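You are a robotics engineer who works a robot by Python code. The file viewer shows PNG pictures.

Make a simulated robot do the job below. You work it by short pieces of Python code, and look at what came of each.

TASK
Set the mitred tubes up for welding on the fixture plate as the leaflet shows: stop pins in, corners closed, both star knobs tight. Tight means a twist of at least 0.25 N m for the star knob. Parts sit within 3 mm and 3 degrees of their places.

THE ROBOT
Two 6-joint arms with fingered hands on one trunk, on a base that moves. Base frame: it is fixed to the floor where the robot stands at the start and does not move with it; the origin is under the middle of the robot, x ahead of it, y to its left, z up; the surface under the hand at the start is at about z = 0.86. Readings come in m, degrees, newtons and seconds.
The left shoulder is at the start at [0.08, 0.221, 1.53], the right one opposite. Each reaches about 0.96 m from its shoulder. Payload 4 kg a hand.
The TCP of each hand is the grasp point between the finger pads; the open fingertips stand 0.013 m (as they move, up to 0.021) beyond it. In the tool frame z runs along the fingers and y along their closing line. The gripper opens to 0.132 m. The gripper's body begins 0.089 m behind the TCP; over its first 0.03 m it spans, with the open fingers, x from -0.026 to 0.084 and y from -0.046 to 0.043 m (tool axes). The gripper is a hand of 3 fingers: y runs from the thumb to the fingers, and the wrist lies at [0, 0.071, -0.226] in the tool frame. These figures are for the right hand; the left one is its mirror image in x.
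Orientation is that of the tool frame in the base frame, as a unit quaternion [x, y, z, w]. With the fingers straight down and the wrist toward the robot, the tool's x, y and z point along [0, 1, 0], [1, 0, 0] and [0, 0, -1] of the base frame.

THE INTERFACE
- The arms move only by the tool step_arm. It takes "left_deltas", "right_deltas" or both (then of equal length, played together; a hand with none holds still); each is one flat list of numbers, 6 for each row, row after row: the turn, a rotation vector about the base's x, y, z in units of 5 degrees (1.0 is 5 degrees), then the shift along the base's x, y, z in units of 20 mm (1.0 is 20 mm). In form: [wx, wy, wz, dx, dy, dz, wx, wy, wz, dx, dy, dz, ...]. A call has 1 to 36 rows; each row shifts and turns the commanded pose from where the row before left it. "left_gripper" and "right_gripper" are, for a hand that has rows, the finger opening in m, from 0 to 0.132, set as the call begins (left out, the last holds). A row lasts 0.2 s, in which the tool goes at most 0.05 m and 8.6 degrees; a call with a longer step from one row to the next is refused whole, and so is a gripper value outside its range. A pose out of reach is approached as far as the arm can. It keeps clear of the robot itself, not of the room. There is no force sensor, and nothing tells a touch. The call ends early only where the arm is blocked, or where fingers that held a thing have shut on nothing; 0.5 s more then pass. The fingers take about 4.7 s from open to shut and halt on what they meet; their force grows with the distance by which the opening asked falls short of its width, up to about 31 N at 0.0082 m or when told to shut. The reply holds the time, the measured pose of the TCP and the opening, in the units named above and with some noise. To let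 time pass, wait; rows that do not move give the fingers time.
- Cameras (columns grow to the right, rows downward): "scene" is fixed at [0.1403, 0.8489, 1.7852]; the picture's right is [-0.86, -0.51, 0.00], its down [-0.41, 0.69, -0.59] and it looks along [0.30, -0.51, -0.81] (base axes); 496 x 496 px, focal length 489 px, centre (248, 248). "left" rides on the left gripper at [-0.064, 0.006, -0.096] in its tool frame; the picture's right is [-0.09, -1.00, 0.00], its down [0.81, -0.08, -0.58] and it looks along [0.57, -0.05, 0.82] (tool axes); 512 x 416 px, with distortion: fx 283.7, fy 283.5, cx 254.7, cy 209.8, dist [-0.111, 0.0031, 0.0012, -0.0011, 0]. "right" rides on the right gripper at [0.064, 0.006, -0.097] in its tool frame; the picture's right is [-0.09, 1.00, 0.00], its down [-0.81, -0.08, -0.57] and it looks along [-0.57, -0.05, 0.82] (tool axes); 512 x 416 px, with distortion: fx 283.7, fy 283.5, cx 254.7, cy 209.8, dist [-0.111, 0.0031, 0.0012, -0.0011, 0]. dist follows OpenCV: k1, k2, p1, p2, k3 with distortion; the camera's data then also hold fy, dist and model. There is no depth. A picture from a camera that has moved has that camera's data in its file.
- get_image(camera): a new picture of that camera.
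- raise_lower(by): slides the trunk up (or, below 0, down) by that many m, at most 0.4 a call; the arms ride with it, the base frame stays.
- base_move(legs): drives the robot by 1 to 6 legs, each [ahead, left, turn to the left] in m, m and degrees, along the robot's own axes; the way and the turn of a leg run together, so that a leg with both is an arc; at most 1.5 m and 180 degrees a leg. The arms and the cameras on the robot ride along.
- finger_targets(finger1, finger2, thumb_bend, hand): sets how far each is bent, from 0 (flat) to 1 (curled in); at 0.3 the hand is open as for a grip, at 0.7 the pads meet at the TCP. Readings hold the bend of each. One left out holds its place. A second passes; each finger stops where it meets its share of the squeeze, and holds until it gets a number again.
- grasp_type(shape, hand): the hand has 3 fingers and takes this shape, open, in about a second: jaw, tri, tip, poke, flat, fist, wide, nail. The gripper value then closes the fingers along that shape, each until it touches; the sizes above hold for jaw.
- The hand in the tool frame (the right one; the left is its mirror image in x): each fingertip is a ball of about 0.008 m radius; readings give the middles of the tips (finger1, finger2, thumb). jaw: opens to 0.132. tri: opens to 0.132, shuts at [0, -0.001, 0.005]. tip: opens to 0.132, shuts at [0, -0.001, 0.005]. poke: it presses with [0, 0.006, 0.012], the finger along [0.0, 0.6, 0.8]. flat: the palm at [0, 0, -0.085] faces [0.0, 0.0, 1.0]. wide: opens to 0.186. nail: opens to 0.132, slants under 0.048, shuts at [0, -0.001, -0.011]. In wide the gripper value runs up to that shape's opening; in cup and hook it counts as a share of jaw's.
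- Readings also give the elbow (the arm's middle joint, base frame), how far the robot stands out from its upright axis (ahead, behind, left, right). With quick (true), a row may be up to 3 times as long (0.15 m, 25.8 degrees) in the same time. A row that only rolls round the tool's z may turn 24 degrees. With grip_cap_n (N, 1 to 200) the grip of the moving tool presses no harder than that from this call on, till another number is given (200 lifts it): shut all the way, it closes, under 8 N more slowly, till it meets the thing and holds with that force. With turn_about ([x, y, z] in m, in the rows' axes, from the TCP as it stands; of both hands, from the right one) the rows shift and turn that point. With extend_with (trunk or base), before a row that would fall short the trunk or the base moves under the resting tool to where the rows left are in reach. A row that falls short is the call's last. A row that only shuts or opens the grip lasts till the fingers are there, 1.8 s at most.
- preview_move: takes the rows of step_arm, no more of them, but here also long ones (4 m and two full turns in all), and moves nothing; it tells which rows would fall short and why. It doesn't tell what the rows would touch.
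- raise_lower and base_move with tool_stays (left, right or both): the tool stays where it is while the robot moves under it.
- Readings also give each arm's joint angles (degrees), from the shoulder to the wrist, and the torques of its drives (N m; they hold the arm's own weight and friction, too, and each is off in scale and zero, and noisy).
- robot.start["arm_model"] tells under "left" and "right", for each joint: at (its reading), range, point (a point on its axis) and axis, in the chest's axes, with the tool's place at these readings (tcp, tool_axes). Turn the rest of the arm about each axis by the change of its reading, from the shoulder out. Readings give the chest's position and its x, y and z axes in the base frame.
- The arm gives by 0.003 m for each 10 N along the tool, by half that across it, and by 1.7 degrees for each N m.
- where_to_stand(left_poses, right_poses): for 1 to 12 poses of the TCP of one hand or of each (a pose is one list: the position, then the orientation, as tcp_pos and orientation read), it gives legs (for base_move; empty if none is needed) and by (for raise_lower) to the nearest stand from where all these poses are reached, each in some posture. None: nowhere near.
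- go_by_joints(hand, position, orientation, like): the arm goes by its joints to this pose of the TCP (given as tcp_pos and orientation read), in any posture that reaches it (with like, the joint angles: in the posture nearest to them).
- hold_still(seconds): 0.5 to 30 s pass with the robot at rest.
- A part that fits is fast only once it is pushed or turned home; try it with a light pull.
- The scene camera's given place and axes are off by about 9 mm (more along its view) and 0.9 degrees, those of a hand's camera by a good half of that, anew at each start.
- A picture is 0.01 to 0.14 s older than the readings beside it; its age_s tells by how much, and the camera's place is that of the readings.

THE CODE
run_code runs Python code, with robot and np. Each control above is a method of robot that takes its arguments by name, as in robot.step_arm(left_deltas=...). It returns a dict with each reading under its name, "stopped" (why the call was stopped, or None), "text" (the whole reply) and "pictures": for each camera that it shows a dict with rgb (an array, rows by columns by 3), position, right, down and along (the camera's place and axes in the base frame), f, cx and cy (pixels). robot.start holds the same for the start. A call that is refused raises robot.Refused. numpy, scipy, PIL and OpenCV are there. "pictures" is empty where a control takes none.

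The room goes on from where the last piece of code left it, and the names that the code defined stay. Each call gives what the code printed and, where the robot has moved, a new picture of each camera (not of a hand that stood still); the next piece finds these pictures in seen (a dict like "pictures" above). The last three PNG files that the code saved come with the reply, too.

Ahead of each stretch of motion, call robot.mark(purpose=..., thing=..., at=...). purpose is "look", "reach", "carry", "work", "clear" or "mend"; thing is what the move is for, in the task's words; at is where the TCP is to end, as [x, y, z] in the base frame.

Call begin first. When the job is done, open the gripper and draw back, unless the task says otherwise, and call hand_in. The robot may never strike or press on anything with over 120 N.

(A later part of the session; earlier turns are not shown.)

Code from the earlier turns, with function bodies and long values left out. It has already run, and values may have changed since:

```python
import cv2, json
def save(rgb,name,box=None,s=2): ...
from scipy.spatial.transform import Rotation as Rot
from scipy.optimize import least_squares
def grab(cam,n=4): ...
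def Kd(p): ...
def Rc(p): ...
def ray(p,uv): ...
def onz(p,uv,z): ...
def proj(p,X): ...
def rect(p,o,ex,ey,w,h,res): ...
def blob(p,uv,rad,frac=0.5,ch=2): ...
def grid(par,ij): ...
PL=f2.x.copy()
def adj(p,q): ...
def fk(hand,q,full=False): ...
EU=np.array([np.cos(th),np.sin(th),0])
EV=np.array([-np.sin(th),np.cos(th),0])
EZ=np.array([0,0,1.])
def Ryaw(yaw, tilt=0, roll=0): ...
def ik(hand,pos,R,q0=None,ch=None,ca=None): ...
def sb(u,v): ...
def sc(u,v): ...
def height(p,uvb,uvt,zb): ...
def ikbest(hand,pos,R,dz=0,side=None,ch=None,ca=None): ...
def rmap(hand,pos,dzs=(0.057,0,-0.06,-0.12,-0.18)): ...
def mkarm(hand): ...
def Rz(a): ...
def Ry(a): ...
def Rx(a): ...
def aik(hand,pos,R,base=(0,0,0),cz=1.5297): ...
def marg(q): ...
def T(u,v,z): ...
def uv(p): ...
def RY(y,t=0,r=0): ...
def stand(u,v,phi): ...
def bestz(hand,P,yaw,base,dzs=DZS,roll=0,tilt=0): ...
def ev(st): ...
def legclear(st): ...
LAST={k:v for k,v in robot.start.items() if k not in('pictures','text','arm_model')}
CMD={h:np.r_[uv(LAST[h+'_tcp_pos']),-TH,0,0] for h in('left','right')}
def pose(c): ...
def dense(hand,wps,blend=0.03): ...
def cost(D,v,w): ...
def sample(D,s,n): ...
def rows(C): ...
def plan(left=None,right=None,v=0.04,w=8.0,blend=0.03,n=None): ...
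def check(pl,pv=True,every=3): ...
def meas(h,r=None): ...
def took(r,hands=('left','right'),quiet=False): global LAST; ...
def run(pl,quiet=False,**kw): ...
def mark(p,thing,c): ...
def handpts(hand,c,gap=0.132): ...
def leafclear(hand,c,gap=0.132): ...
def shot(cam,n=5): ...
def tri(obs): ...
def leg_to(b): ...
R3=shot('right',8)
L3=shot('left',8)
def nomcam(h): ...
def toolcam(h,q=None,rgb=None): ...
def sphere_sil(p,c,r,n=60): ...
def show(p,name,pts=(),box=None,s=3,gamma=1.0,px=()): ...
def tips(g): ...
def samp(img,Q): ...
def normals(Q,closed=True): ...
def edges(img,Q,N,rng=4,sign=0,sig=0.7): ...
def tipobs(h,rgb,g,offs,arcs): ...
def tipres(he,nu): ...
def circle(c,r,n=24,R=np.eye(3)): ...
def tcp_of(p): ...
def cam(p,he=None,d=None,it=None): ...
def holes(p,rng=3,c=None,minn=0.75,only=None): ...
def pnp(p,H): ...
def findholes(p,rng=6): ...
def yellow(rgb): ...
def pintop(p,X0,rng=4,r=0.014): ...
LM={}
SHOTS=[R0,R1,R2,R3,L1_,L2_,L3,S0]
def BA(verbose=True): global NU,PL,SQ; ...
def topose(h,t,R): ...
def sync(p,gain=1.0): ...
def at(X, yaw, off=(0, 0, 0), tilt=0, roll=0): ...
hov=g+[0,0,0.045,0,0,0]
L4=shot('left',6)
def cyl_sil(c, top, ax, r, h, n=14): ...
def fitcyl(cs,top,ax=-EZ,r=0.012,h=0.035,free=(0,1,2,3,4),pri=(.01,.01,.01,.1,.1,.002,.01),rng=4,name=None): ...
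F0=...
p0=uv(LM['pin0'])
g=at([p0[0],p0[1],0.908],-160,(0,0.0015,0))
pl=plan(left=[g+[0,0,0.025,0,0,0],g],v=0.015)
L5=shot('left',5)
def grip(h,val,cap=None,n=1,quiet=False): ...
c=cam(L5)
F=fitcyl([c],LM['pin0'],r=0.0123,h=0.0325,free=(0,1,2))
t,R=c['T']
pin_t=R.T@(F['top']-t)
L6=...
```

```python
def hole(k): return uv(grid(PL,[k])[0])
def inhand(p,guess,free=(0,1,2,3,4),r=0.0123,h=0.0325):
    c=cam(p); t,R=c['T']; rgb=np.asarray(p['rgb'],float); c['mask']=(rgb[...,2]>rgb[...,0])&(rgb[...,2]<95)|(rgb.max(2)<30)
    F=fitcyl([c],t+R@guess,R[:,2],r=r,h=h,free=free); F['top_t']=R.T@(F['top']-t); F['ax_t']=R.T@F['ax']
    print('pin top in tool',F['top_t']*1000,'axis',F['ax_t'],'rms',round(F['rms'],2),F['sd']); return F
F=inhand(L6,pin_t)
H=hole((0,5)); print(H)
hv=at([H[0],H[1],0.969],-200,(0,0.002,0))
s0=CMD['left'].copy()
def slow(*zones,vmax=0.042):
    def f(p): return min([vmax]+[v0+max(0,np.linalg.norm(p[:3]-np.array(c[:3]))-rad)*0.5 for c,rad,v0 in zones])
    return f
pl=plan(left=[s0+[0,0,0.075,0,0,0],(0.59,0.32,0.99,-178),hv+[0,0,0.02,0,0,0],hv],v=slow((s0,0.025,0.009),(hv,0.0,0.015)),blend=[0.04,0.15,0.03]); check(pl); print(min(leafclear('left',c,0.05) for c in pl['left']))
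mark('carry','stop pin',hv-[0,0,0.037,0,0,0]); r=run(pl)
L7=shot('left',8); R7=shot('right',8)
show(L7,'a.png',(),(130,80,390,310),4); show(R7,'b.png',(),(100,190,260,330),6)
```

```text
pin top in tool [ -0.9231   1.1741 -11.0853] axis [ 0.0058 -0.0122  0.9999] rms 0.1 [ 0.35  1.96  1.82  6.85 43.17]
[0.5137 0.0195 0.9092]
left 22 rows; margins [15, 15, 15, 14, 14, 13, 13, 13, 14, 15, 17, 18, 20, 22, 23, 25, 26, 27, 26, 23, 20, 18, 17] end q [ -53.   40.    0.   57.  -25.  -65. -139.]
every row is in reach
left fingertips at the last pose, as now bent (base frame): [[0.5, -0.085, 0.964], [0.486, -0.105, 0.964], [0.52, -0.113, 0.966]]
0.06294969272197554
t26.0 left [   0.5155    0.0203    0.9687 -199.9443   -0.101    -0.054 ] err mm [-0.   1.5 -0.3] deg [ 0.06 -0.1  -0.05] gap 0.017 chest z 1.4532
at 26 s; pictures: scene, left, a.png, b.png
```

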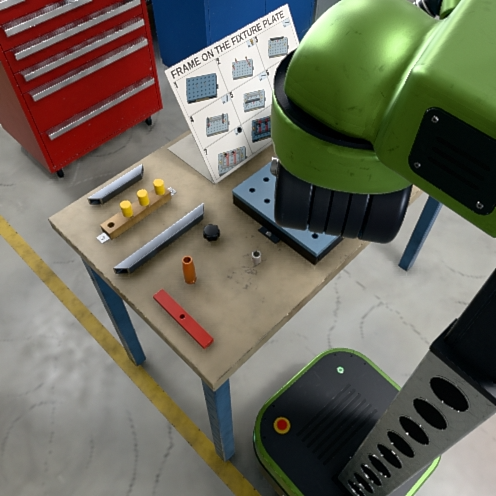

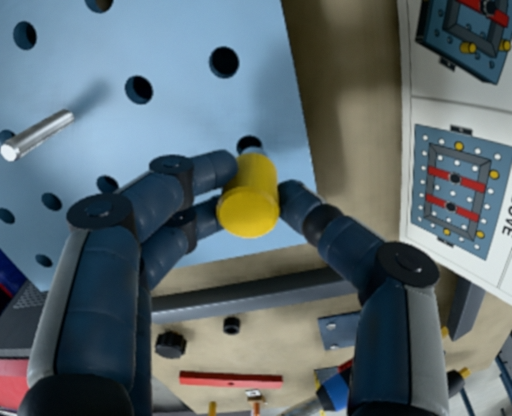

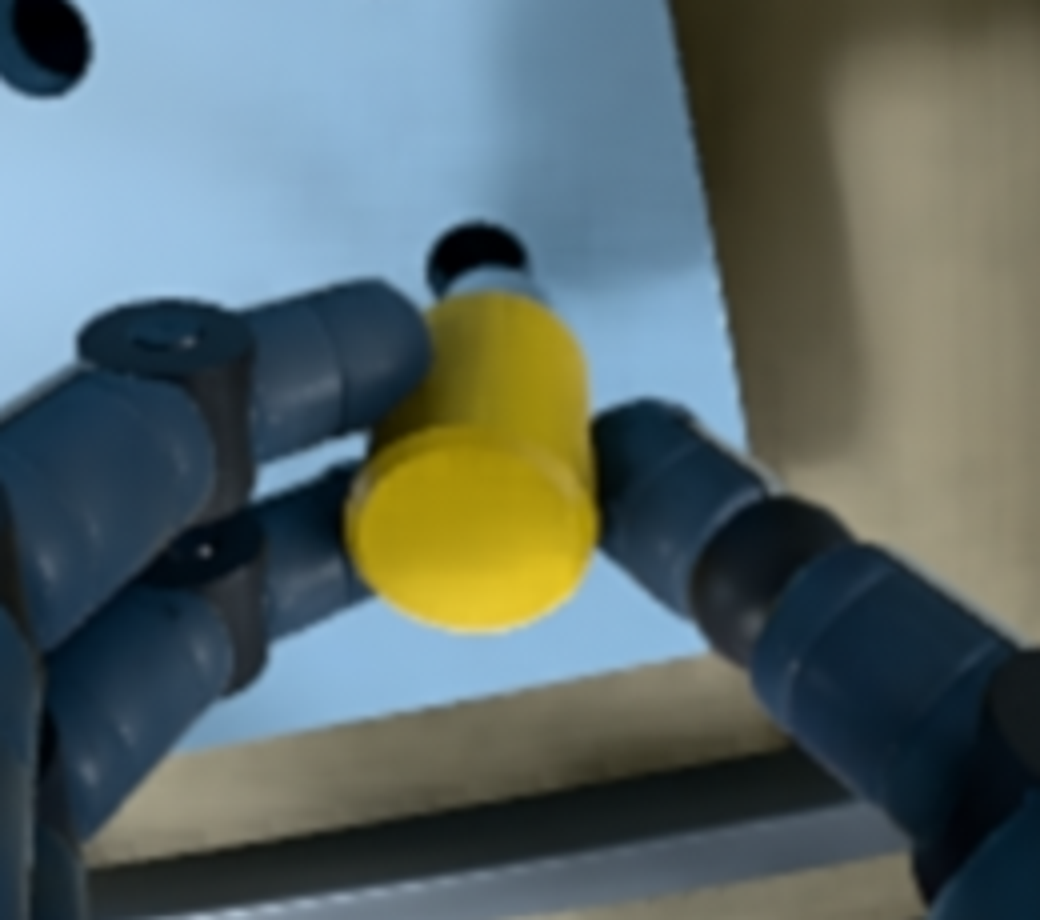

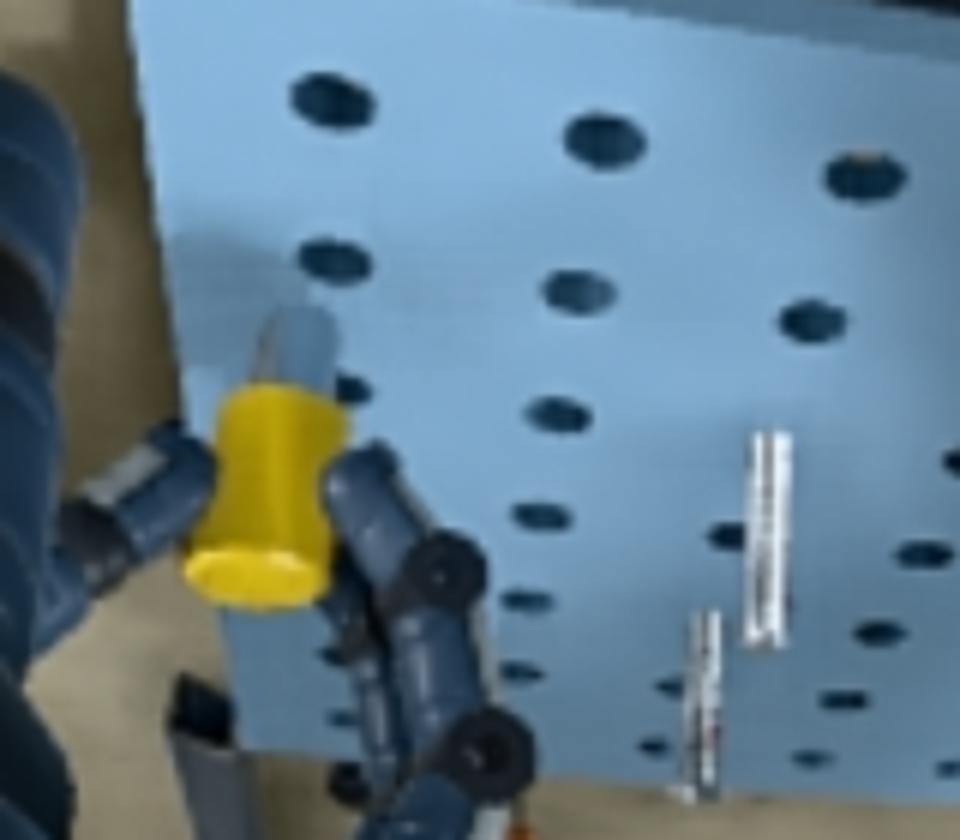

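```python
findholes(L7); findholes(R7,3); SHOTS+= [L7,R7]; BA()
def masked(c):
    rgb=np.asarray(c['rgb'],float); c['mask']=(rgb[...,2]>rgb[...,0])&(rgb[...,2]<125)|(rgb.max(2)<30); return c
def pinfit(Lp,Rp,guess,free=(0,1,2,3,4),r=0.0123,h=0.0325):
    cl=masked(pnp(Lp,Lp['holes'])[0]); cr=masked(pnp(Rp,Rp['holes'])[0]); t,R=cam(Lp)['T']
    F=fitcyl([cl,cr],t+R@guess,-EZ,r=r,h=h,free=free); F['cs']=(cl,cr)
    print('top',uv(F['top']),'ax',uv(F['ax']),'r,h',round(F['r'],5),round(F['h'],5),'rms',round(F['rms'],2),F['sd'],'in tool',R.T@(F['top']-t)*1000); return F
F=pinfit(L7,R7,np.array([-0.001,0.0012,-0.011]),free=range(7))
def pinshow(F,k,sl=0.022):
    for c,nm,w in zip(F['cs'],('a.png','b.png'),(65,45)):
        q=proj(c,F['top']+F['ax']*0.025)[0].astype(int)
        show(c,nm,[cyl_sil(c,F['top'],F['ax'],F['r'],F['h']),cyl_sil(c,F['top']+F['ax']*F['h'],F['ax'],0.0076,sl)[14:],circle(grid(PL,[k])[0],0.008)],(q[0]-w,q[1]-w,q[0]+w,q[1]+w),400/w)
pinshow(F,(0,5))
tip=F['top']+F['ax']*(F['h']+0.022); print('tip-hole',(uv(tip)-hole((0,5)))*1000)
```

```text
left 5 holes; pnp corr mrad/mm [-1.8  0.9  6.6  0.5  0.6  1.1] rms 0.09
right 19 holes; pnp corr mrad/mm [ 0.5  0.9 -0.5 -0.2  0.  -0.4] rms 0.07
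cost 68.6 582
L [-1.5 -0.6  0.9 -2.2 -1.4 -5. ] +- [2.5 2.4 1.8 0.4 0.4 1. ]
R [-3.7  4.7 -2.7  5.2 -0.2 -0.9] +- [1.4 1.8 1.7 0.4 0.3 1. ]
S [ 4.1  6.2 10.9  6.5 -5.   7.4] +- [1.5 1.6 1.6 2.2 1.8 2.4]
nu [-0.6 -0.3  0.5  0.2] +- [0.1 0.3 1.  0.3]
int [-0.6 -1.  -0.6 -0.8  1.6 -2.7  0.7 -0.7 -0.   0.1 -0.1 -0.1] +- [1.9 1.6 1.7 0.7 1.4 1.4 1.6 1.3 1.9 1.9 2.  2. ]
plate [0.413  0.1188 0.9088] 0.4414692245699392 +- [0.4 0.4 1.  1.2]
pin0 [0.6844 0.5707 0.9186] [0.7 0.6 1.4]
pin1 [0.6844 0.5208 0.9185] [0.6 0.7 1.4]
pin2 [0.6848 0.471  0.9185] [0.6 0.8 1.4]
pin3 [0.685  0.4211 0.9185] [0.6 1.  1.4]
d rms [0.65 0.43 0.74 0.38 0.38 0.19]
top [0.5146 0.0207 0.9794] ax [ 0.0451 -0.0093 -0.9989] r,h 0.01204 0.03269 rms 0.09 [ 0.18  0.29  0.23  8.16 13.    0.1   0.49] in tool [ -0.0532   1.4437 -10.297 ]
tip-hole [ 3.3275  0.5832 15.9593]
at 26 s; pictures: a.png, b.png
```

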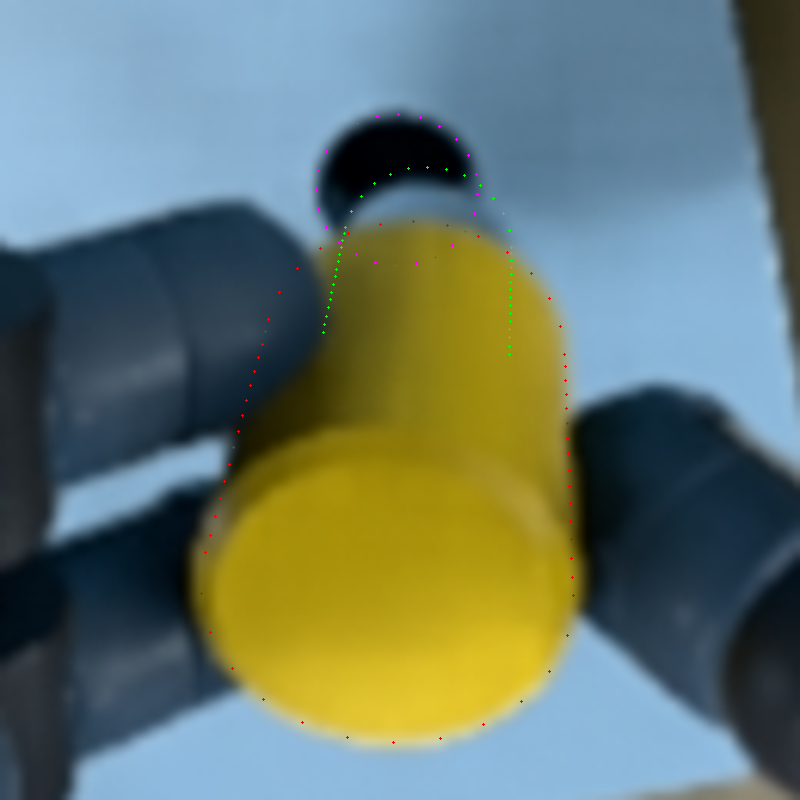

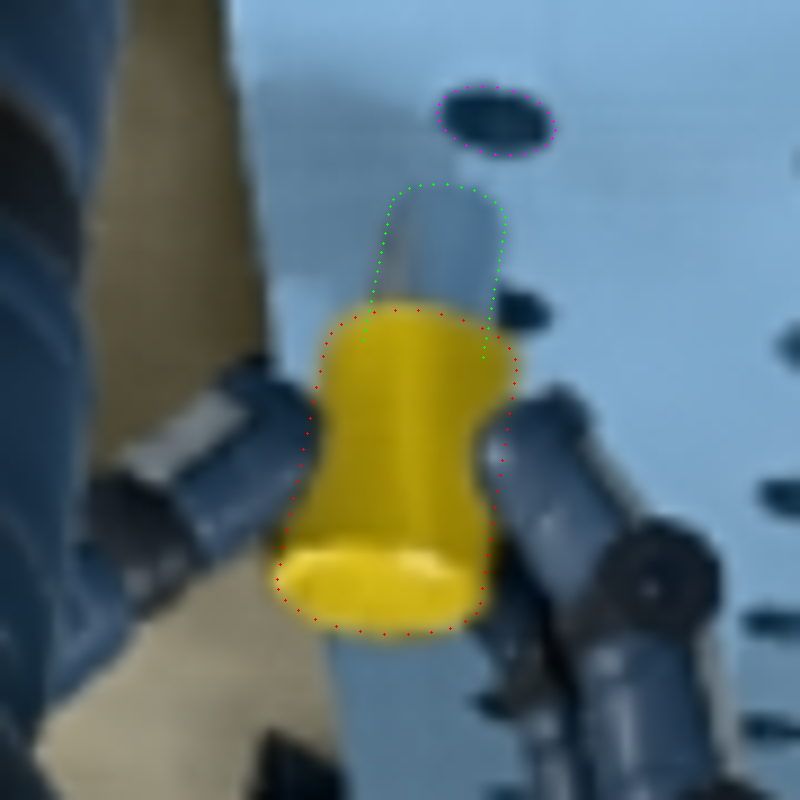

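```python
def lin(rgb): return 255*(np.asarray(rgb,float).clip(0,255)/255)**2.2
PIN=np.array([0.0125,0.034,0.0015,0.0077,0.022,0.0015]) # r,h,chamfer, shank r, shank len, tip chamfer
def pin_sil(c,top,ax,D):
    r,h,ch,rs,sl,tc=D; ax=ax/np.linalg.norm(ax); n=14
    A=proj(c,cyl_sil(c,top+ax*ch,ax,r,h-ch,n)); B=proj(c,cyl_sil(c,top,ax,r-ch,h,n)); N=normals(A)
    A=A.copy(); k=((B-A)*N).sum(1)>0; k[n:]=False; A[k]=B[k]
    S_=proj(c,cyl_sil(c,top+ax*h,ax,rs,sl-tc,n)); S2=proj(c,cyl_sil(c,top+ax*h,ax,rs-tc,sl,n)); NS=normals(S_)
    k=((S2-S_)*NS).sum(1)>0; k[:2*n]=False; k[3*n:]=False; S_[k]=S2[k]
    return np.r_[A,S_[n:]],np.r_[N,NS[n:]]
def pinfit(Lp,Rp,guess=None,dims=False,ax0=None,top0=None,pic=True,k=None,rng=4):
    cs=[pnp(p,p['holes'])[0] for p in (Lp,Rp) if p is not None]; t,R=cam(Lp)['T']
    top0=t+R@np.array([0,0.0015,-0.011]) if top0 is None else top0; ax0=R[:,2] if ax0 is None else ax0
    def mod(x): return top0+x[:3],ax0+EU*x[3]+EV*x[4],PIN+(x[5:] if dims else 0)
    pri=np.array([.005]*3+[.06]*2+([.001,.002,.0005,.0005,.002,.0005] if dims else [])); x=np.zeros(len(pri))
    tp=t+np.array(Lp['reading'][Lp['cam']+'_fingertips'])@R.T
    for it in range(5):
        ob=[]
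        for c in cs:
            Q,N=pin_sil(c,*mod(x)); li=lin(c['rgb']); rg=rng if it<2 else 1.6
            E,st=edges(yellow(li),Q,N,rg,-1); E2,st2=edges(li,Q,N,min(rg,2.5))
            E[56:]=E2[56:]; st[56:]=st2[56:]*(it>0)
            g=st>5
            hull=Q[:56].astype(np.float32)
            g[56:]&=np.array([cv2.pointPolygonTest(hull,(float(a),float(b)),True)<-2 for a,b in Q[56:]])
            for b in tp:
                hb=proj(c,sphere_sil(c,b,0.0085,24)).astype(np.float32)
                g&=np.array([cv2.pointPolygonTest(hb,(float(a),float(b_)),True)<-1.5 for a,b_ in Q])
            ob.append((E,N,g))
        def res(x): return np.r_[np.concatenate([((pin_sil(c,*mod(x))[0]-E)*N).sum(1)[g]/0.3 for c,(E,N,g) in zip(cs,ob)]),x/pri]
        s=least_squares(res,x,loss='cauchy' if it>1 else 'soft_l1',x_scale=0.001); x=s.x
    top,ax,D=mod(x); ax=ax/np.linalg.norm(ax); tip=top+ax*(D[1]+D[4])
    print('top',uv(top),'ax',uv(ax),'dims',D*1000,'med',round(np.median(np.abs(s.fun))*.3,2),'sd',np.round(np.sqrt(np.diag(np.linalg.inv(s.jac.T@s.jac)))*1000,2),'\n  in tool top',R.T@(top-t)*1000,'ax',R.T@ax)
    if k: print('  tip-hole mm',(uv(tip)-hole(k))*1000)
    if pic:
        for c,nm,(E,N,g) in zip(cs,('a.png','b.png'),ob):
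            w=int(np.clip(11/np.linalg.norm(c['position']-top),25,70)); q=proj(c,top+ax*0.025)[0].astype(int)
            show(c,nm,(),(q[0]-w,q[1]-w,q[0]+w,q[1]+w),320/w,px=[pin_sil(c,top,ax,D)[0],E[g]]+([proj(c,circle(grid(PL,[k])[0],0.008))] if k else []))
    return dict(top=top,ax=ax,D=D,tip=tip)
F=pinfit(L7,R7,dims=True,k=(0,5))
```

```text
top [0.5146 0.0211 0.9798] ax [ 0.0383 -0.0439 -0.9983] dims [12.5599 33.6743  0.6889  7.7942 22.0617  2.0332] med 0.12 sd [0.14 0.17 0.39 3.24 6.4  0.07 0.4  0.57 0.12 1.11 1.43] 
  in tool top [ -0.4619   1.5909 -10.6785] ax [ 0.0283 -0.0518  0.9983]
  tip-hole mm [ 2.9955 -0.9204 15.3325]
at 26 s; pictures: a.png, b.png
```

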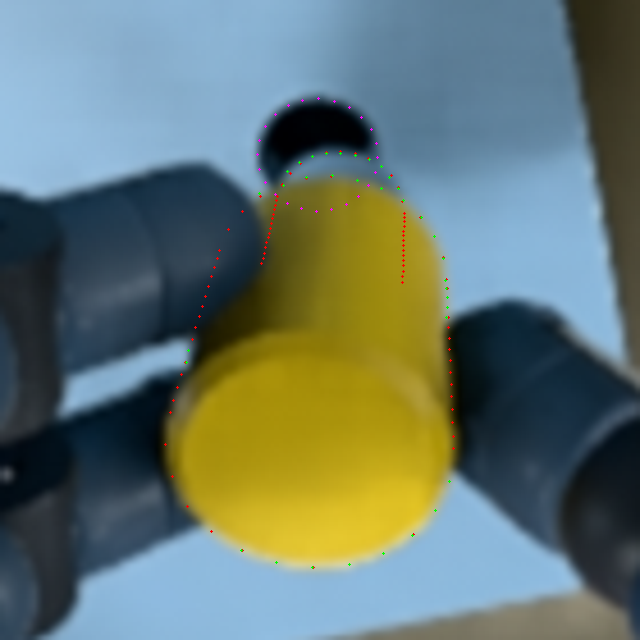

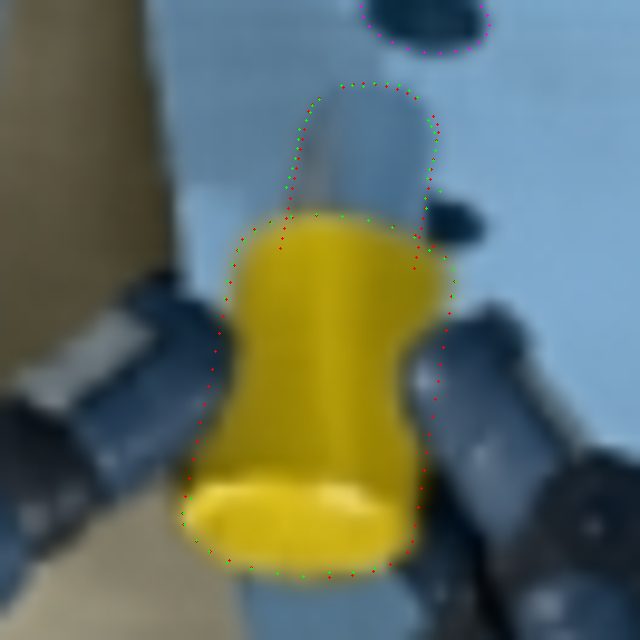

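```python
PIN=np.array([0.01255,0.0342,0.0012,0.0078,0.022,0.002])
def moved(h,pt,to,Q=np.eye(3)):
    t,R=pose(CMD[h]); return topose(h,to+Q@(t-pt),Q@R)
def upright(ax): 
    w=np.cross(ax,-EZ); return Rot.from_rotvec(w).as_matrix()
sync(L7)
F=pinfit(L7,R7,k=(0,5),pic=False)
t,R=cam(L7)['T']; ax=R@np.array([0.015,-0.05,1]); ax/=np.linalg.norm(ax)
mid=F['top']+F['ax']*0.02; tip=mid+ax*0.0362
c1=moved('left',tip,grid(PL,[(0,5)])[0]+EZ*0.003,upright(ax)); print(c1,c1-CMD['left'])
r=run(plan(left=[c1],v=0.007,w=2))
L8=shot('left',8); R8=shot('right',8); findholes(L8); findholes(R8,2)
F=pinfit(L8,R8,k=(0,5),ax0=-EZ)
```

```text
sync left [0.4 1.3 0.1] [ 0.2  -0.05  0.  ]
top [0.5146 0.0211 0.9803] ax [ 0.0394 -0.0422 -0.9983] dims [12.55 34.2   1.2   7.8  22.    2.  ] med 0.19 sd [0.1  0.1  0.08 2.92 3.73] 
  in tool top [ -0.3874   1.6198 -11.116 ] ax [ 0.0263 -0.0523  0.9983]
  tip-hole mm [ 3.0245 -0.9021 15.3051]
[   0.5147    0.0192    0.9569 -199.7763   -2.8609   -0.859 ] [-0.0012 -0.0009 -0.0123  0.0219 -2.8089 -0.8627]
t27.1 left [   0.515     0.0181    0.9571 -199.8696   -2.9517   -0.8019] err mm [ 0.2 -1.1  0.2] deg [-0.09 -0.09  0.06] gap 0.017 chest z 1.4531
left 5 holes; pnp corr mrad/mm [-2.3 -0.1  1.6  0.8  0.6 -1. ] rms 0.05
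right 18 holes; pnp corr mrad/mm [-0.2 -0.4 -0.2 -0.4 -0.1 -1.3] rms 0.11
top [0.5144 0.0196 0.968 ] ax [ 0.0001 -0.0162 -0.9999] dims [12.55 34.2   1.2   7.8  22.    2.  ] med 0.2 sd [0.15 0.19 0.11 4.72 5.45] 
  in tool top [ -1.0888   1.2196 -10.0511] ax [ 0.0297 -0.0568  0.9979]
  tip-hole mm [ 0.5988 -0.9436  2.9306]
at 27 s; pictures: scene, left, a.png, b.png
```

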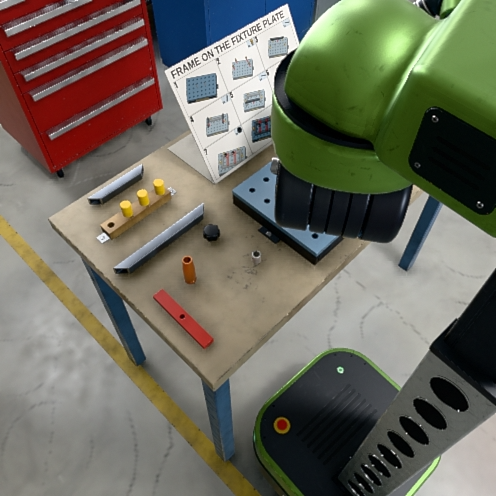

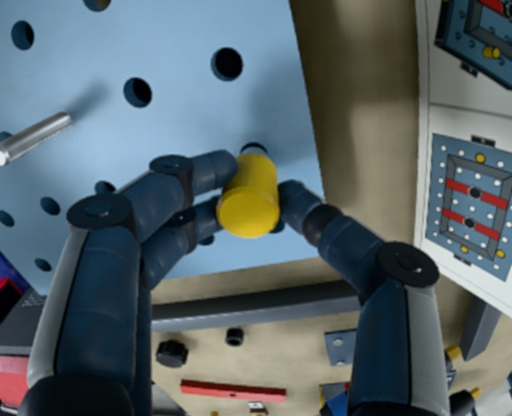

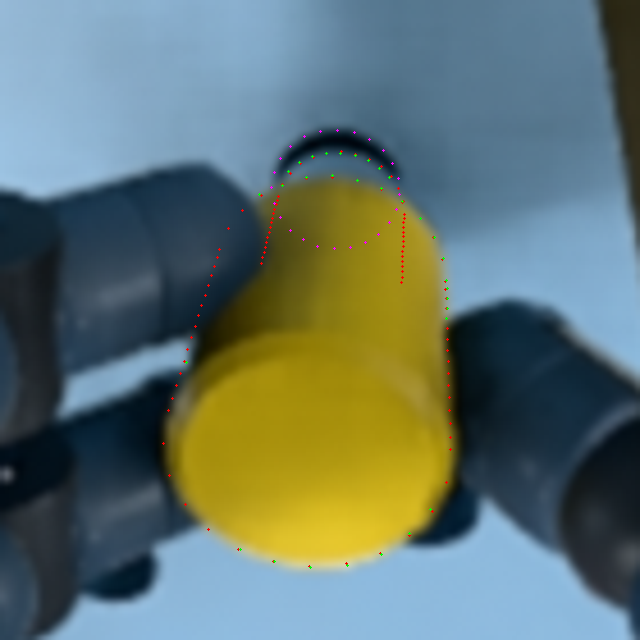

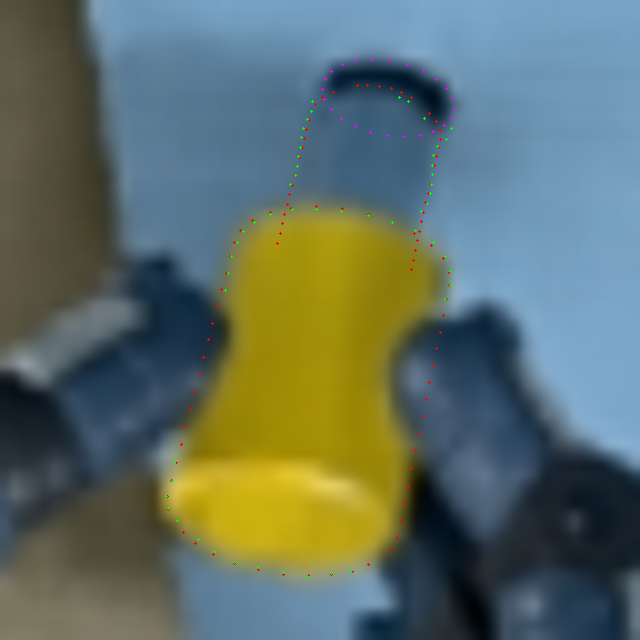

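```python
c0=CMD['left'].copy(); print(LAST['left_joint torques'])
r=run(plan(left=[c0+[-0.0005,0.0007,-0.002,0,0,-0.3],c0+[-0.0005,0.0005,-0.011,0,0,-0.4]],v=0.004,blend=0.001)); print(r['left_joint torques'])
L9=shot('left',4); R9=shot('right',4); findholes(L9); findholes(R9,2)
F=pinfit(L9,R9,k=(0,5),ax0=-EZ)
e=uv(F['tip'])-hole((0,5))
if e[2]<-0.0065:
    r=run(plan(left=[CMD['left']+[0,0,-(0.022+e[2])-0.0015,0,0,0]],v=0.005)); print(r['left_joint torques'])
    L10=shot('left',4); R10=shot('right',4); findholes(L10); findholes(R10,2)
    F=pinfit(L10,R10,k=(0,5),ax0=-EZ)
```

```text
[0.04, 27.18, -1.38, 9.17, -0.35, 0.13, -0.31]
t28.9 left [   0.5126    0.0197    0.9452 -199.8614   -2.7351   -1.2063] err mm [-1.6 -0.1 -0.7] deg [-0.09  0.13  0.05] gap 0.0171 chest z 1.4531
[-0.34, 27.01, -0.46, 9.11, -0.52, 0.18, -0.23]
left 4 holes; pnp corr mrad/mm [ 0.6 -0.4  1.2  1.6 -0.4  0.5] rms 0.05
right 20 holes; pnp corr mrad/mm [-0.1  0.3  0.5 -0.1 -0.1 -1.4] rms 0.14
top [0.5139 0.0201 0.957 ] ax [-0.009  -0.0117 -0.9999] dims [12.55 34.2   1.2   7.8  22.    2.  ] med 0.11 sd [0.13 0.15 0.11 4.29 5.58] 
  in tool top [ -1.141   -0.1997 -11.6125] ax [ 0.0349 -0.0441  0.9984]
  tip-hole mm [-0.3278 -0.1014 -8.0679]
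t30.2 left [   0.5141    0.0202    0.9317 -199.761    -2.5776   -1.2548] err mm [-0.1  0.4  1.3] deg [0.02 0.28 0.  ] gap 0.0171 chest z 1.4532
[-0.6, 24.73, -0.69, 8.14, -0.33, 0.15, -0.16]
left 6 holes; pnp corr mrad/mm [ 1.2  2.5  1.4  1.1  0.5 -0.6] rms 0.05
right 19 holes; pnp corr mrad/mm [ 0.1  0.6 -0.2 -0.  -0.  -1.4] rms 0.05
top [0.5135 0.02   0.9425] ax [-0.0072 -0.0056 -1.    ] dims [12.55 34.2   1.2   7.8  22.    2.  ] med 0.11 sd [0.15 0.16 0.13 5.11 6.17] 
  in tool top [ -1.2174   0.8129 -10.5663] ax [ 0.0294 -0.0414  0.9987]
  tip-hole mm [ -0.6375   0.0941 -22.4939]
at 30 s; pictures: scene, left, a.png, b.png
```

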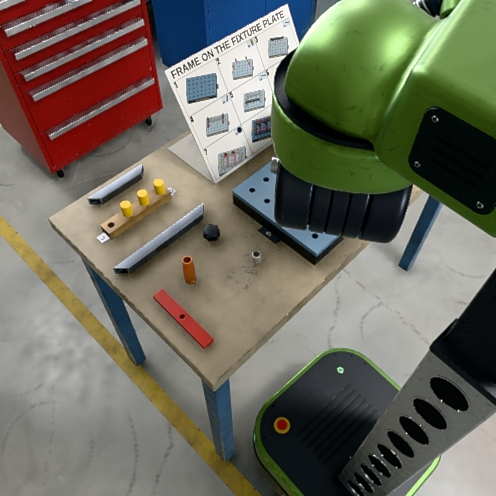

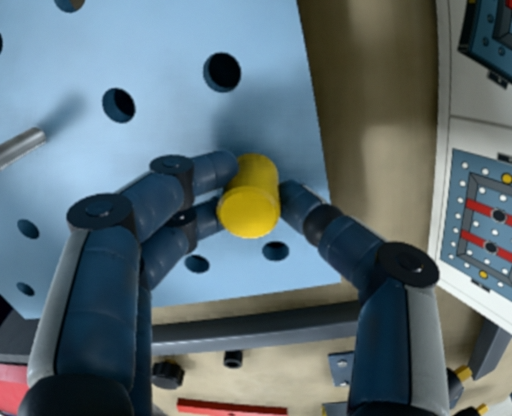

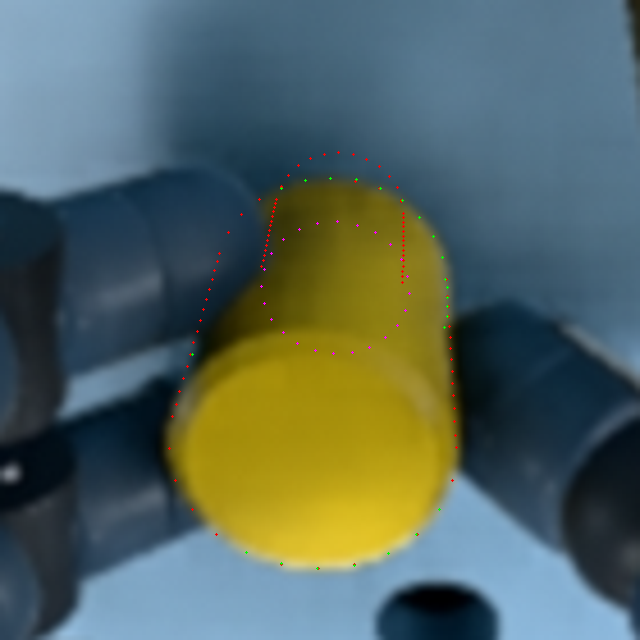

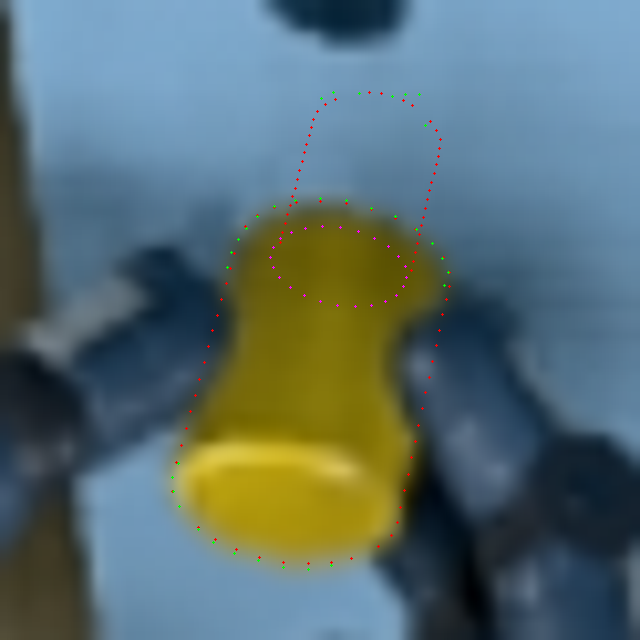

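```python
SHOTS+=[L8,L9,L10]; BA(False); sync(L9,0)
def fetch_pin(i,yaw=-165):
    s0=CMD['left'].copy(); p=uv(LM['pin%d'%i])
    mark('clear','stop pin',s0+[0,0,0.045,0,0,0]); grip('left',0.033,quiet=True)
    g=at([p[0],p[1],0.9035],yaw,(-0.0003,0.0008,0.0045),tilt=-3)
    pl=plan(left=[np.r_[s0[:2],0.99,s0[3:]],np.r_[0.585,0.31,1.0,(s0[3]+yaw)/2],np.r_[g[:2],0.975,g[3:]],g],v=slow((s0,0.01,0.015),(g,0.015,0.013)),blend=[0.035,0.15,0.035])
    check(pl,False); print(min(leafclear('left',c,0.05) for c in pl['left']))
    mark('reach','stop pin',g); run(pl,left_gripper=0.048)
    Lp=shot('left',3); c=cam(Lp); F=fitcyl([c],LM['pin%d'%i],r=0.0123,h=0.0325,free=(0,1,2)); t,R=c['T']; pt=R.T@(F['top']-EZ*0.015-t); print('pin in tool',pt*1000,F['rms'])
    return pt
pt=fetch_pin(1)
if abs(pt[0])<0.0025 and abs(pt[1]-0.001)<0.0025: grip('left',0.0,20)
```

```text
sync left [-0.  -0.3 15.3] [-0.05  0.08  0.07]
left 20 rows; margins [11, 12, 13, 16, 21, 25, 25, 23, 21, 20, 18, 16, 15, 14, 13, 12, 12, 13, 13, 14, 14] end q [  -2.   22.    0.   77.  -14.  -65. -157.]
0.06685071395605185
t36.3 left [   0.6844    0.5205    0.9086 -165.4401   -2.9167   -0.0206] err mm [-1.  -0.4  0.6] deg [-0.44  0.08 -0.02] gap 0.0471 chest z 1.4528
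pin in tool [-1.169  -0.6732  4.7725] 0.28046833400332916
t38.2 left [   0.6859    0.5205    0.9067 -165.4401   -2.9167   -0.0206] err mm [ 0.5 -0.3 -1.3] deg [-0.44  0.08 -0.02] gap 0.0152 chest z 1.4527
[[-0.0117, 0.0156, 0.0059], [0.0124, 0.0148, 0.0048], [0.0, -0.0154, 0.0039]] [0.65, 0.66, 0.65] [-0.05, 19.16, -1.14, 9.37, -0.14, 0.3, -0.12]
at 38 s; pictures: scene, left
```

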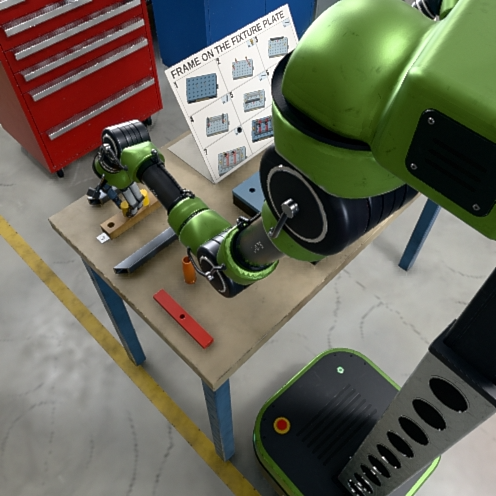

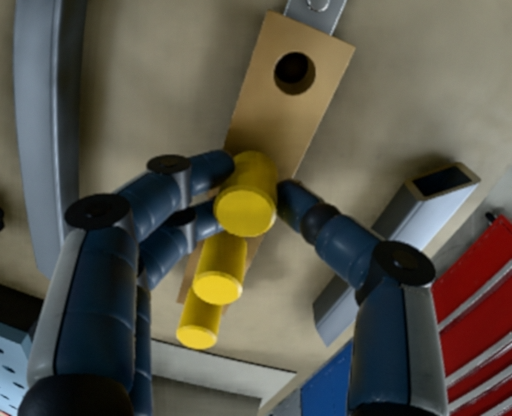

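```python
def carry_pin(k,yaw,via):
    s0=CMD['left'].copy(); H=hole(k)
    hv=at([H[0],H[1],H[2]+0.005+0.041],yaw,(-0.0003,0.0006,0.0045),tilt=-3)
    pl=plan(left=[s0+[0,0,0.08,0,0,0]]+via+[np.r_[hv[:2],via[-1][2]-0.003,hv[3:]],hv],v=slow((s0,0.022,0.01),(hv,0.0,0.011)),blend=[0.04]+[0.12]*len(via)+[0.03]); check(pl,False); print(min(leafclear('left',c,0.05) for c in pl['left']))
    pv=robot.preview_move(left_deltas=rows(pl['left'][:37]))['text']; assert 'every row' in pv,pv
    mark('carry','stop pin',hv-[0,0,0.027,0,0,0]); run(pl)
    return lookpin(k)
def lookpin(k,n=6):
    Lp=shot('left',n); Rp=shot('right',n); findholes(Lp); findholes(Rp,2)
    F=pinfit(Lp,Rp,k=k,ax0=-EZ); F['L']=Lp; F['R']=Rp; return F
F=carry_pin((2,6),-200,[(0.5,0.11,1.025,-190)])
```

```text
left 24 rows; margins [14, 14, 14, 13, 13, 12, 12, 13, 15, 16, 18, 20, 22, 24, 25, 27, 28, 29, 28, 26, 23, 19, 17, 16, 16] end q [ -63.   41.    0.   54.  -28.  -70. -130.]
0.07323802789609302
t43.5 left [   0.4136   -0.0322    0.9596 -200.298    -3.1748   -0.1295] err mm [-0.9 -0.4  0.2] deg [-0.3  -0.17 -0.13] gap 0.0151 chest z 1.4534
left 7 holes; pnp corr mrad/mm [ 1.   2.3 -0.3  0.8  0.5 -1. ] rms 0.08
right 13 holes; pnp corr mrad/mm [ 0.3 -0.2 -0.9 -0.7  0.3 -1.5] rms 0.19
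top [ 0.4122 -0.03    0.9704] ax [ 0.0196 -0.0315 -0.9993] dims [12.55 34.2   1.2   7.8  22.    2.  ] med 0.11 sd [0.14 0.12 0.1  3.51 3.2 ] 
  in tool top [ -2.0979   2.4794 -10.524 ] ax [ 0.0242 -0.0843  0.9961]
  tip-hole mm [-0.5762 -0.4566  5.2698]
at 43 s; pictures: scene, left, a.png, b.png
```

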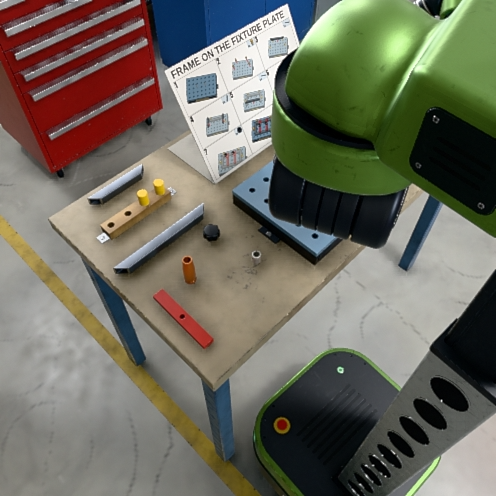

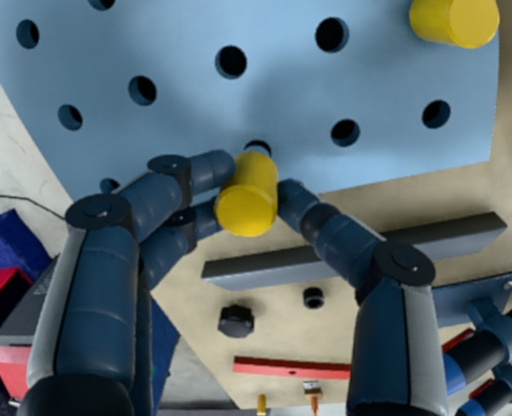

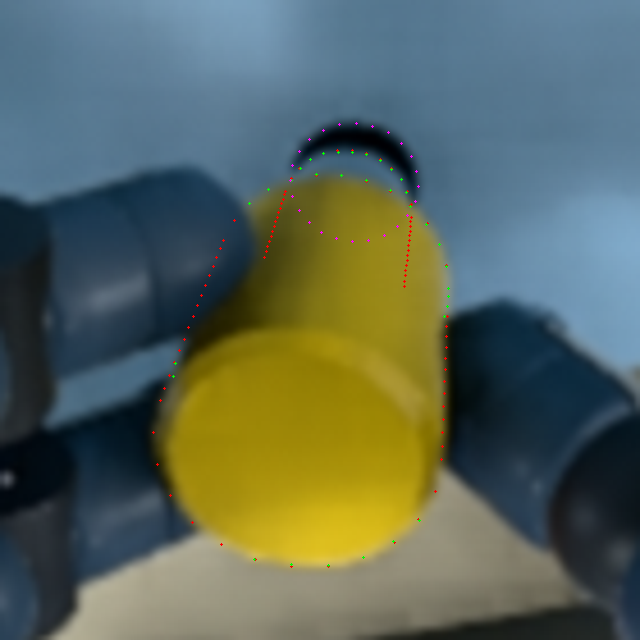

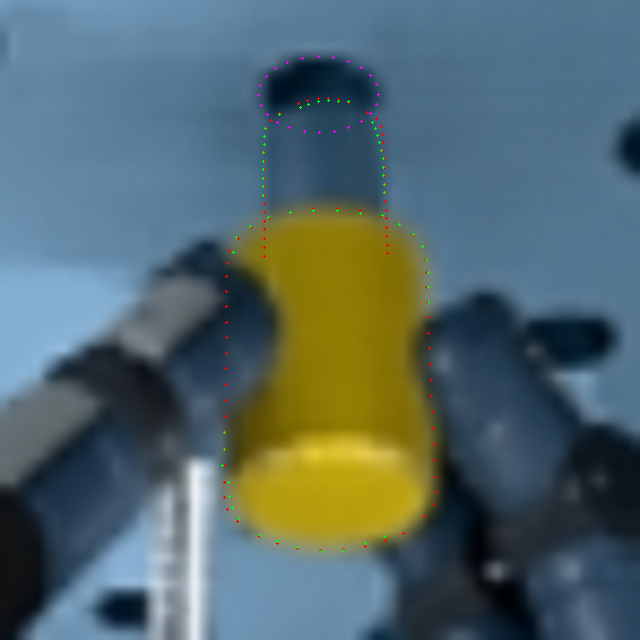

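```python
def insert_pin(F,k):
    SHOTS.append(F['L'])
    ax=F['ax']*0.75-EZ*0.25; ax/=np.linalg.norm(ax)
    c1=moved('left',F['tip'],grid(PL,[k])[0]+EZ*0.001,upright(ax))
    r=run(plan(left=[c1,c1-[0,0,0.009,0,0,0]],v=0.004,w=1.0,blend=0.001)); print(r['left_joint torques'])
    F=lookpin(k,3); e=uv(F['tip'])-hole(k)
    if e[2]<-0.006:
        r=run(plan(left=[CMD['left']+[0,0,-(0.022+e[2])-0.0022,0,0,0]],v=0.006)); print(r['left_joint torques'])
        F=lookpin(k,4)
    return F
F=insert_pin(F,(2,6))
```

```text
t45.0 left [   0.4162   -0.0335    0.945  -200.1192   -4.2877   -0.7279] err mm [ 0.4 -1.1 -1.1] deg [-0.18 -0.03  0.26] gap 0.0149 chest z 1.4534
[-0.48, 28.13, -1.29, 9.33, -0.47, 0.28, -0.09]
left 6 holes; pnp corr mrad/mm [-2.5  4.7 -1.2  0.5  0.4 -0.9] rms 0.07
right 11 holes; pnp corr mrad/mm [-0.6 -0.5 -0.6 -0.9  0.2 -1.2] rms 0.12
top [ 0.4141 -0.0311  0.957 ] ax [-0.0037 -0.0185 -0.9998] dims [12.55 34.2   1.2   7.8  22.    2.  ] med 0.1 sd [0.17 0.17 0.11 5.9  6.24] 
  in tool top [ -1.6192   2.6661 -10.9027] ax [ 0.0307 -0.0774  0.9965]
  tip-hole mm [ 0.0313 -0.8963 -8.1485]
t46.2 left [   0.4146   -0.033     0.9307 -200.1253   -4.2405   -0.5726] err mm [-1.2 -0.6  0.6] deg [-0.19  0.01  0.41] gap 0.0149 chest z 1.4535
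[-0.91, 25.85, -0.93, 7.87, -0.33, 0.29, -0.07]
left 6 holes; pnp corr mrad/mm [-1.6  3.4 -0.7  1.3  0.3  0.2] rms 0.06
right 10 holes; pnp corr mrad/mm [-0.2 -0.5 -1.1 -1.1  0.2 -1.4] rms 0.12
top [ 0.4143 -0.0309  0.9428] ax [-0.0092 -0.0157 -0.9998] dims [12.55 34.2   1.2   7.8  22.    2.  ] med 0.12 sd [0.15 0.18 0.12 5.1  7.61] 
  in tool top [ -1.9156   1.8047 -11.8489] ax [ 0.0275 -0.0709  0.9971]
  tip-hole mm [ -0.0673  -0.4774 -22.3424]
at 46 s; pictures: scene, left, a.png, b.png
```

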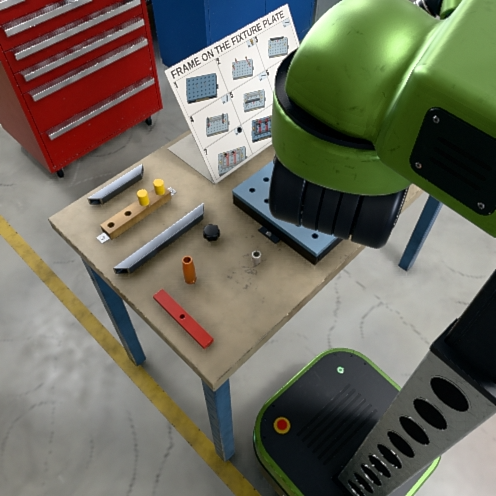

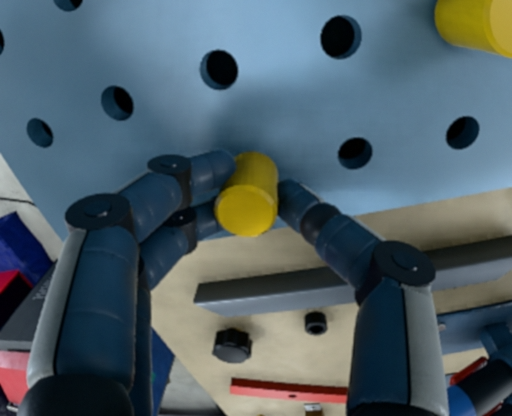

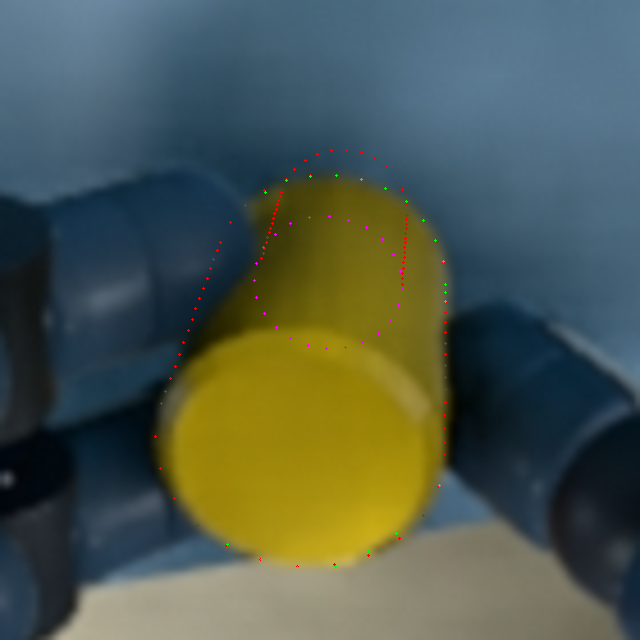

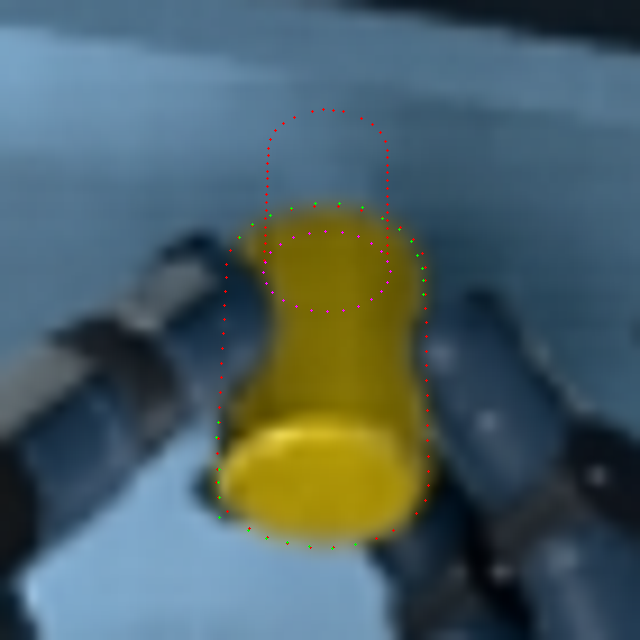

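```python
CMD['left']+=[-0.0006,-0.0005,-0.0004,-0.25,0,0.1]
def fetch_pin(i,yaw=-165,zt=0.99,via=True):
    s0=CMD['left'].copy(); p=uv(LM['pin%d'%i])
    mark('clear','stop pin',s0+[0,0,0.045,0,0,0]); grip('left',0.033,quiet=True)
    g=at([p[0],p[1],0.9035],yaw,(-0.0006,0.001,0.0045),tilt=-3)
    pl=plan(left=[np.r_[s0[:2],zt,s0[3:]]]+([np.r_[0.585,0.29,zt,(s0[3]+yaw)/2]] if via else [])+[np.r_[g[:2],0.975,g[3:]],g],v=slow((s0,0.01,0.015),(g,0.015,0.013)),blend=[0.035,0.15,0.035] if via else 0.035)
    check(pl,False); print(min(leafclear('left',c,0.05) for c in pl['left']))
    mark('reach','stop pin',g); run(pl,left_gripper=0.048)
    Lp=shot('left',5); c=cam(Lp); F=fitcyl([c],LM['pin%d'%i],r=0.0123,h=0.0325,free=(0,1,2)); t,R=c['T']; pt=R.T@(F['top']-EZ*0.015-t); print('pin in tool',pt*1000,F['rms'])
    return pt,Lp
pt,LP2=fetch_pin(2,zt=1.005)
if abs(pt[0])<0.0025 and abs(pt[1]-0.001)<0.0025: grip('left',0.0,20)
```

```text
left 22 rows; margins [11, 12, 13, 15, 19, 23, 26, 29, 28, 26, 24, 22, 20, 19, 18, 17, 17, 17, 17, 18, 19, 20, 20] end q [  -8.   23.    0.   75.  -17.  -65. -151.]
0.06521284469703803
t52.3 left [   0.6864    0.4704    0.9081 -165.2697   -2.9138   -0.3491] err mm [ 0.2 -0.3  0.2] deg [-0.27  0.09 -0.35] gap 0.0477 chest z 1.4535
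pin in tool [-1.3281  0.3847  4.5708] 0.20610749458086758
t54.5 left [   0.6864    0.4704    0.9079 -165.1075   -2.9133   -0.3532] err mm [ 0.2 -0.3 -0. ] deg [-0.11  0.09 -0.35] gap 0.0166 chest z 1.4534
[[-0.0121, 0.0157, 0.0058], [0.0124, 0.0148, 0.0049], [0.0004, -0.0161, 0.0029]] [0.65, 0.66, 0.65] [-0.51, 19.85, -1.01, 9.0, -0.26, 0.4, -0.18]
at 54 s; pictures: scene, left
```

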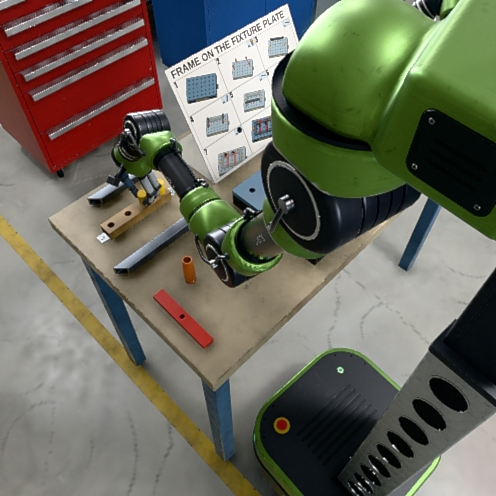

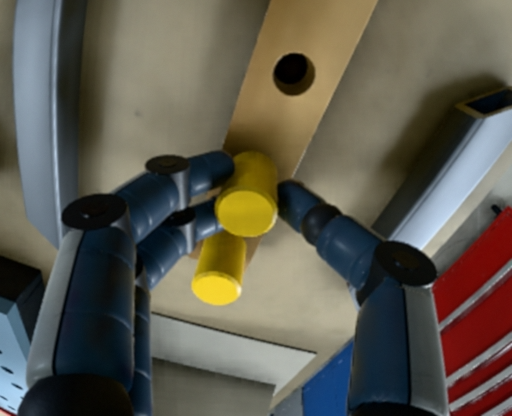

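```python
F=carry_pin((0,1),-180,[(0.595,0.345,0.99,-172)])
```

```text
left 16 rows; margins [20, 20, 19, 19, 18, 18, 17, 18, 20, 22, 24, 26, 29, 28, 29, 31, 32] end q [ -41.   17.    0.   93.  -25.  -83. -138.]
0.07923709254776079
t58.1 left [   0.5109    0.218     0.9601 -179.8193   -2.9753   -0.2994] err mm [-1.9 -1.2  0.7] deg [ 0.18  0.02 -0.3 ] gap 0.0167 chest z 1.4525
left 14 holes; pnp corr mrad/mm [ 1.4  2.   2.4  1.2  0.6 -0.3] rms 0.09
right 19 holes; pnp corr mrad/mm [-0.6  0.1 -0.6 -0.5  0.1 -1.1] rms 0.16
top [0.5096 0.2199 0.9713] ax [ 0.0224 -0.0178 -0.9996] dims [12.55 34.2   1.2   7.8  22.    2.  ] med 0.1 sd [0.11 0.12 0.1  3.14 2.97] 
  in tool top [ -1.8487   1.6757 -10.792 ] ax [ 0.0236 -0.0743  0.997 ]
  tip-hole mm [-1.0949 -0.6137  6.0991]
at 58 s; pictures: scene, left, a.png, b.png
```

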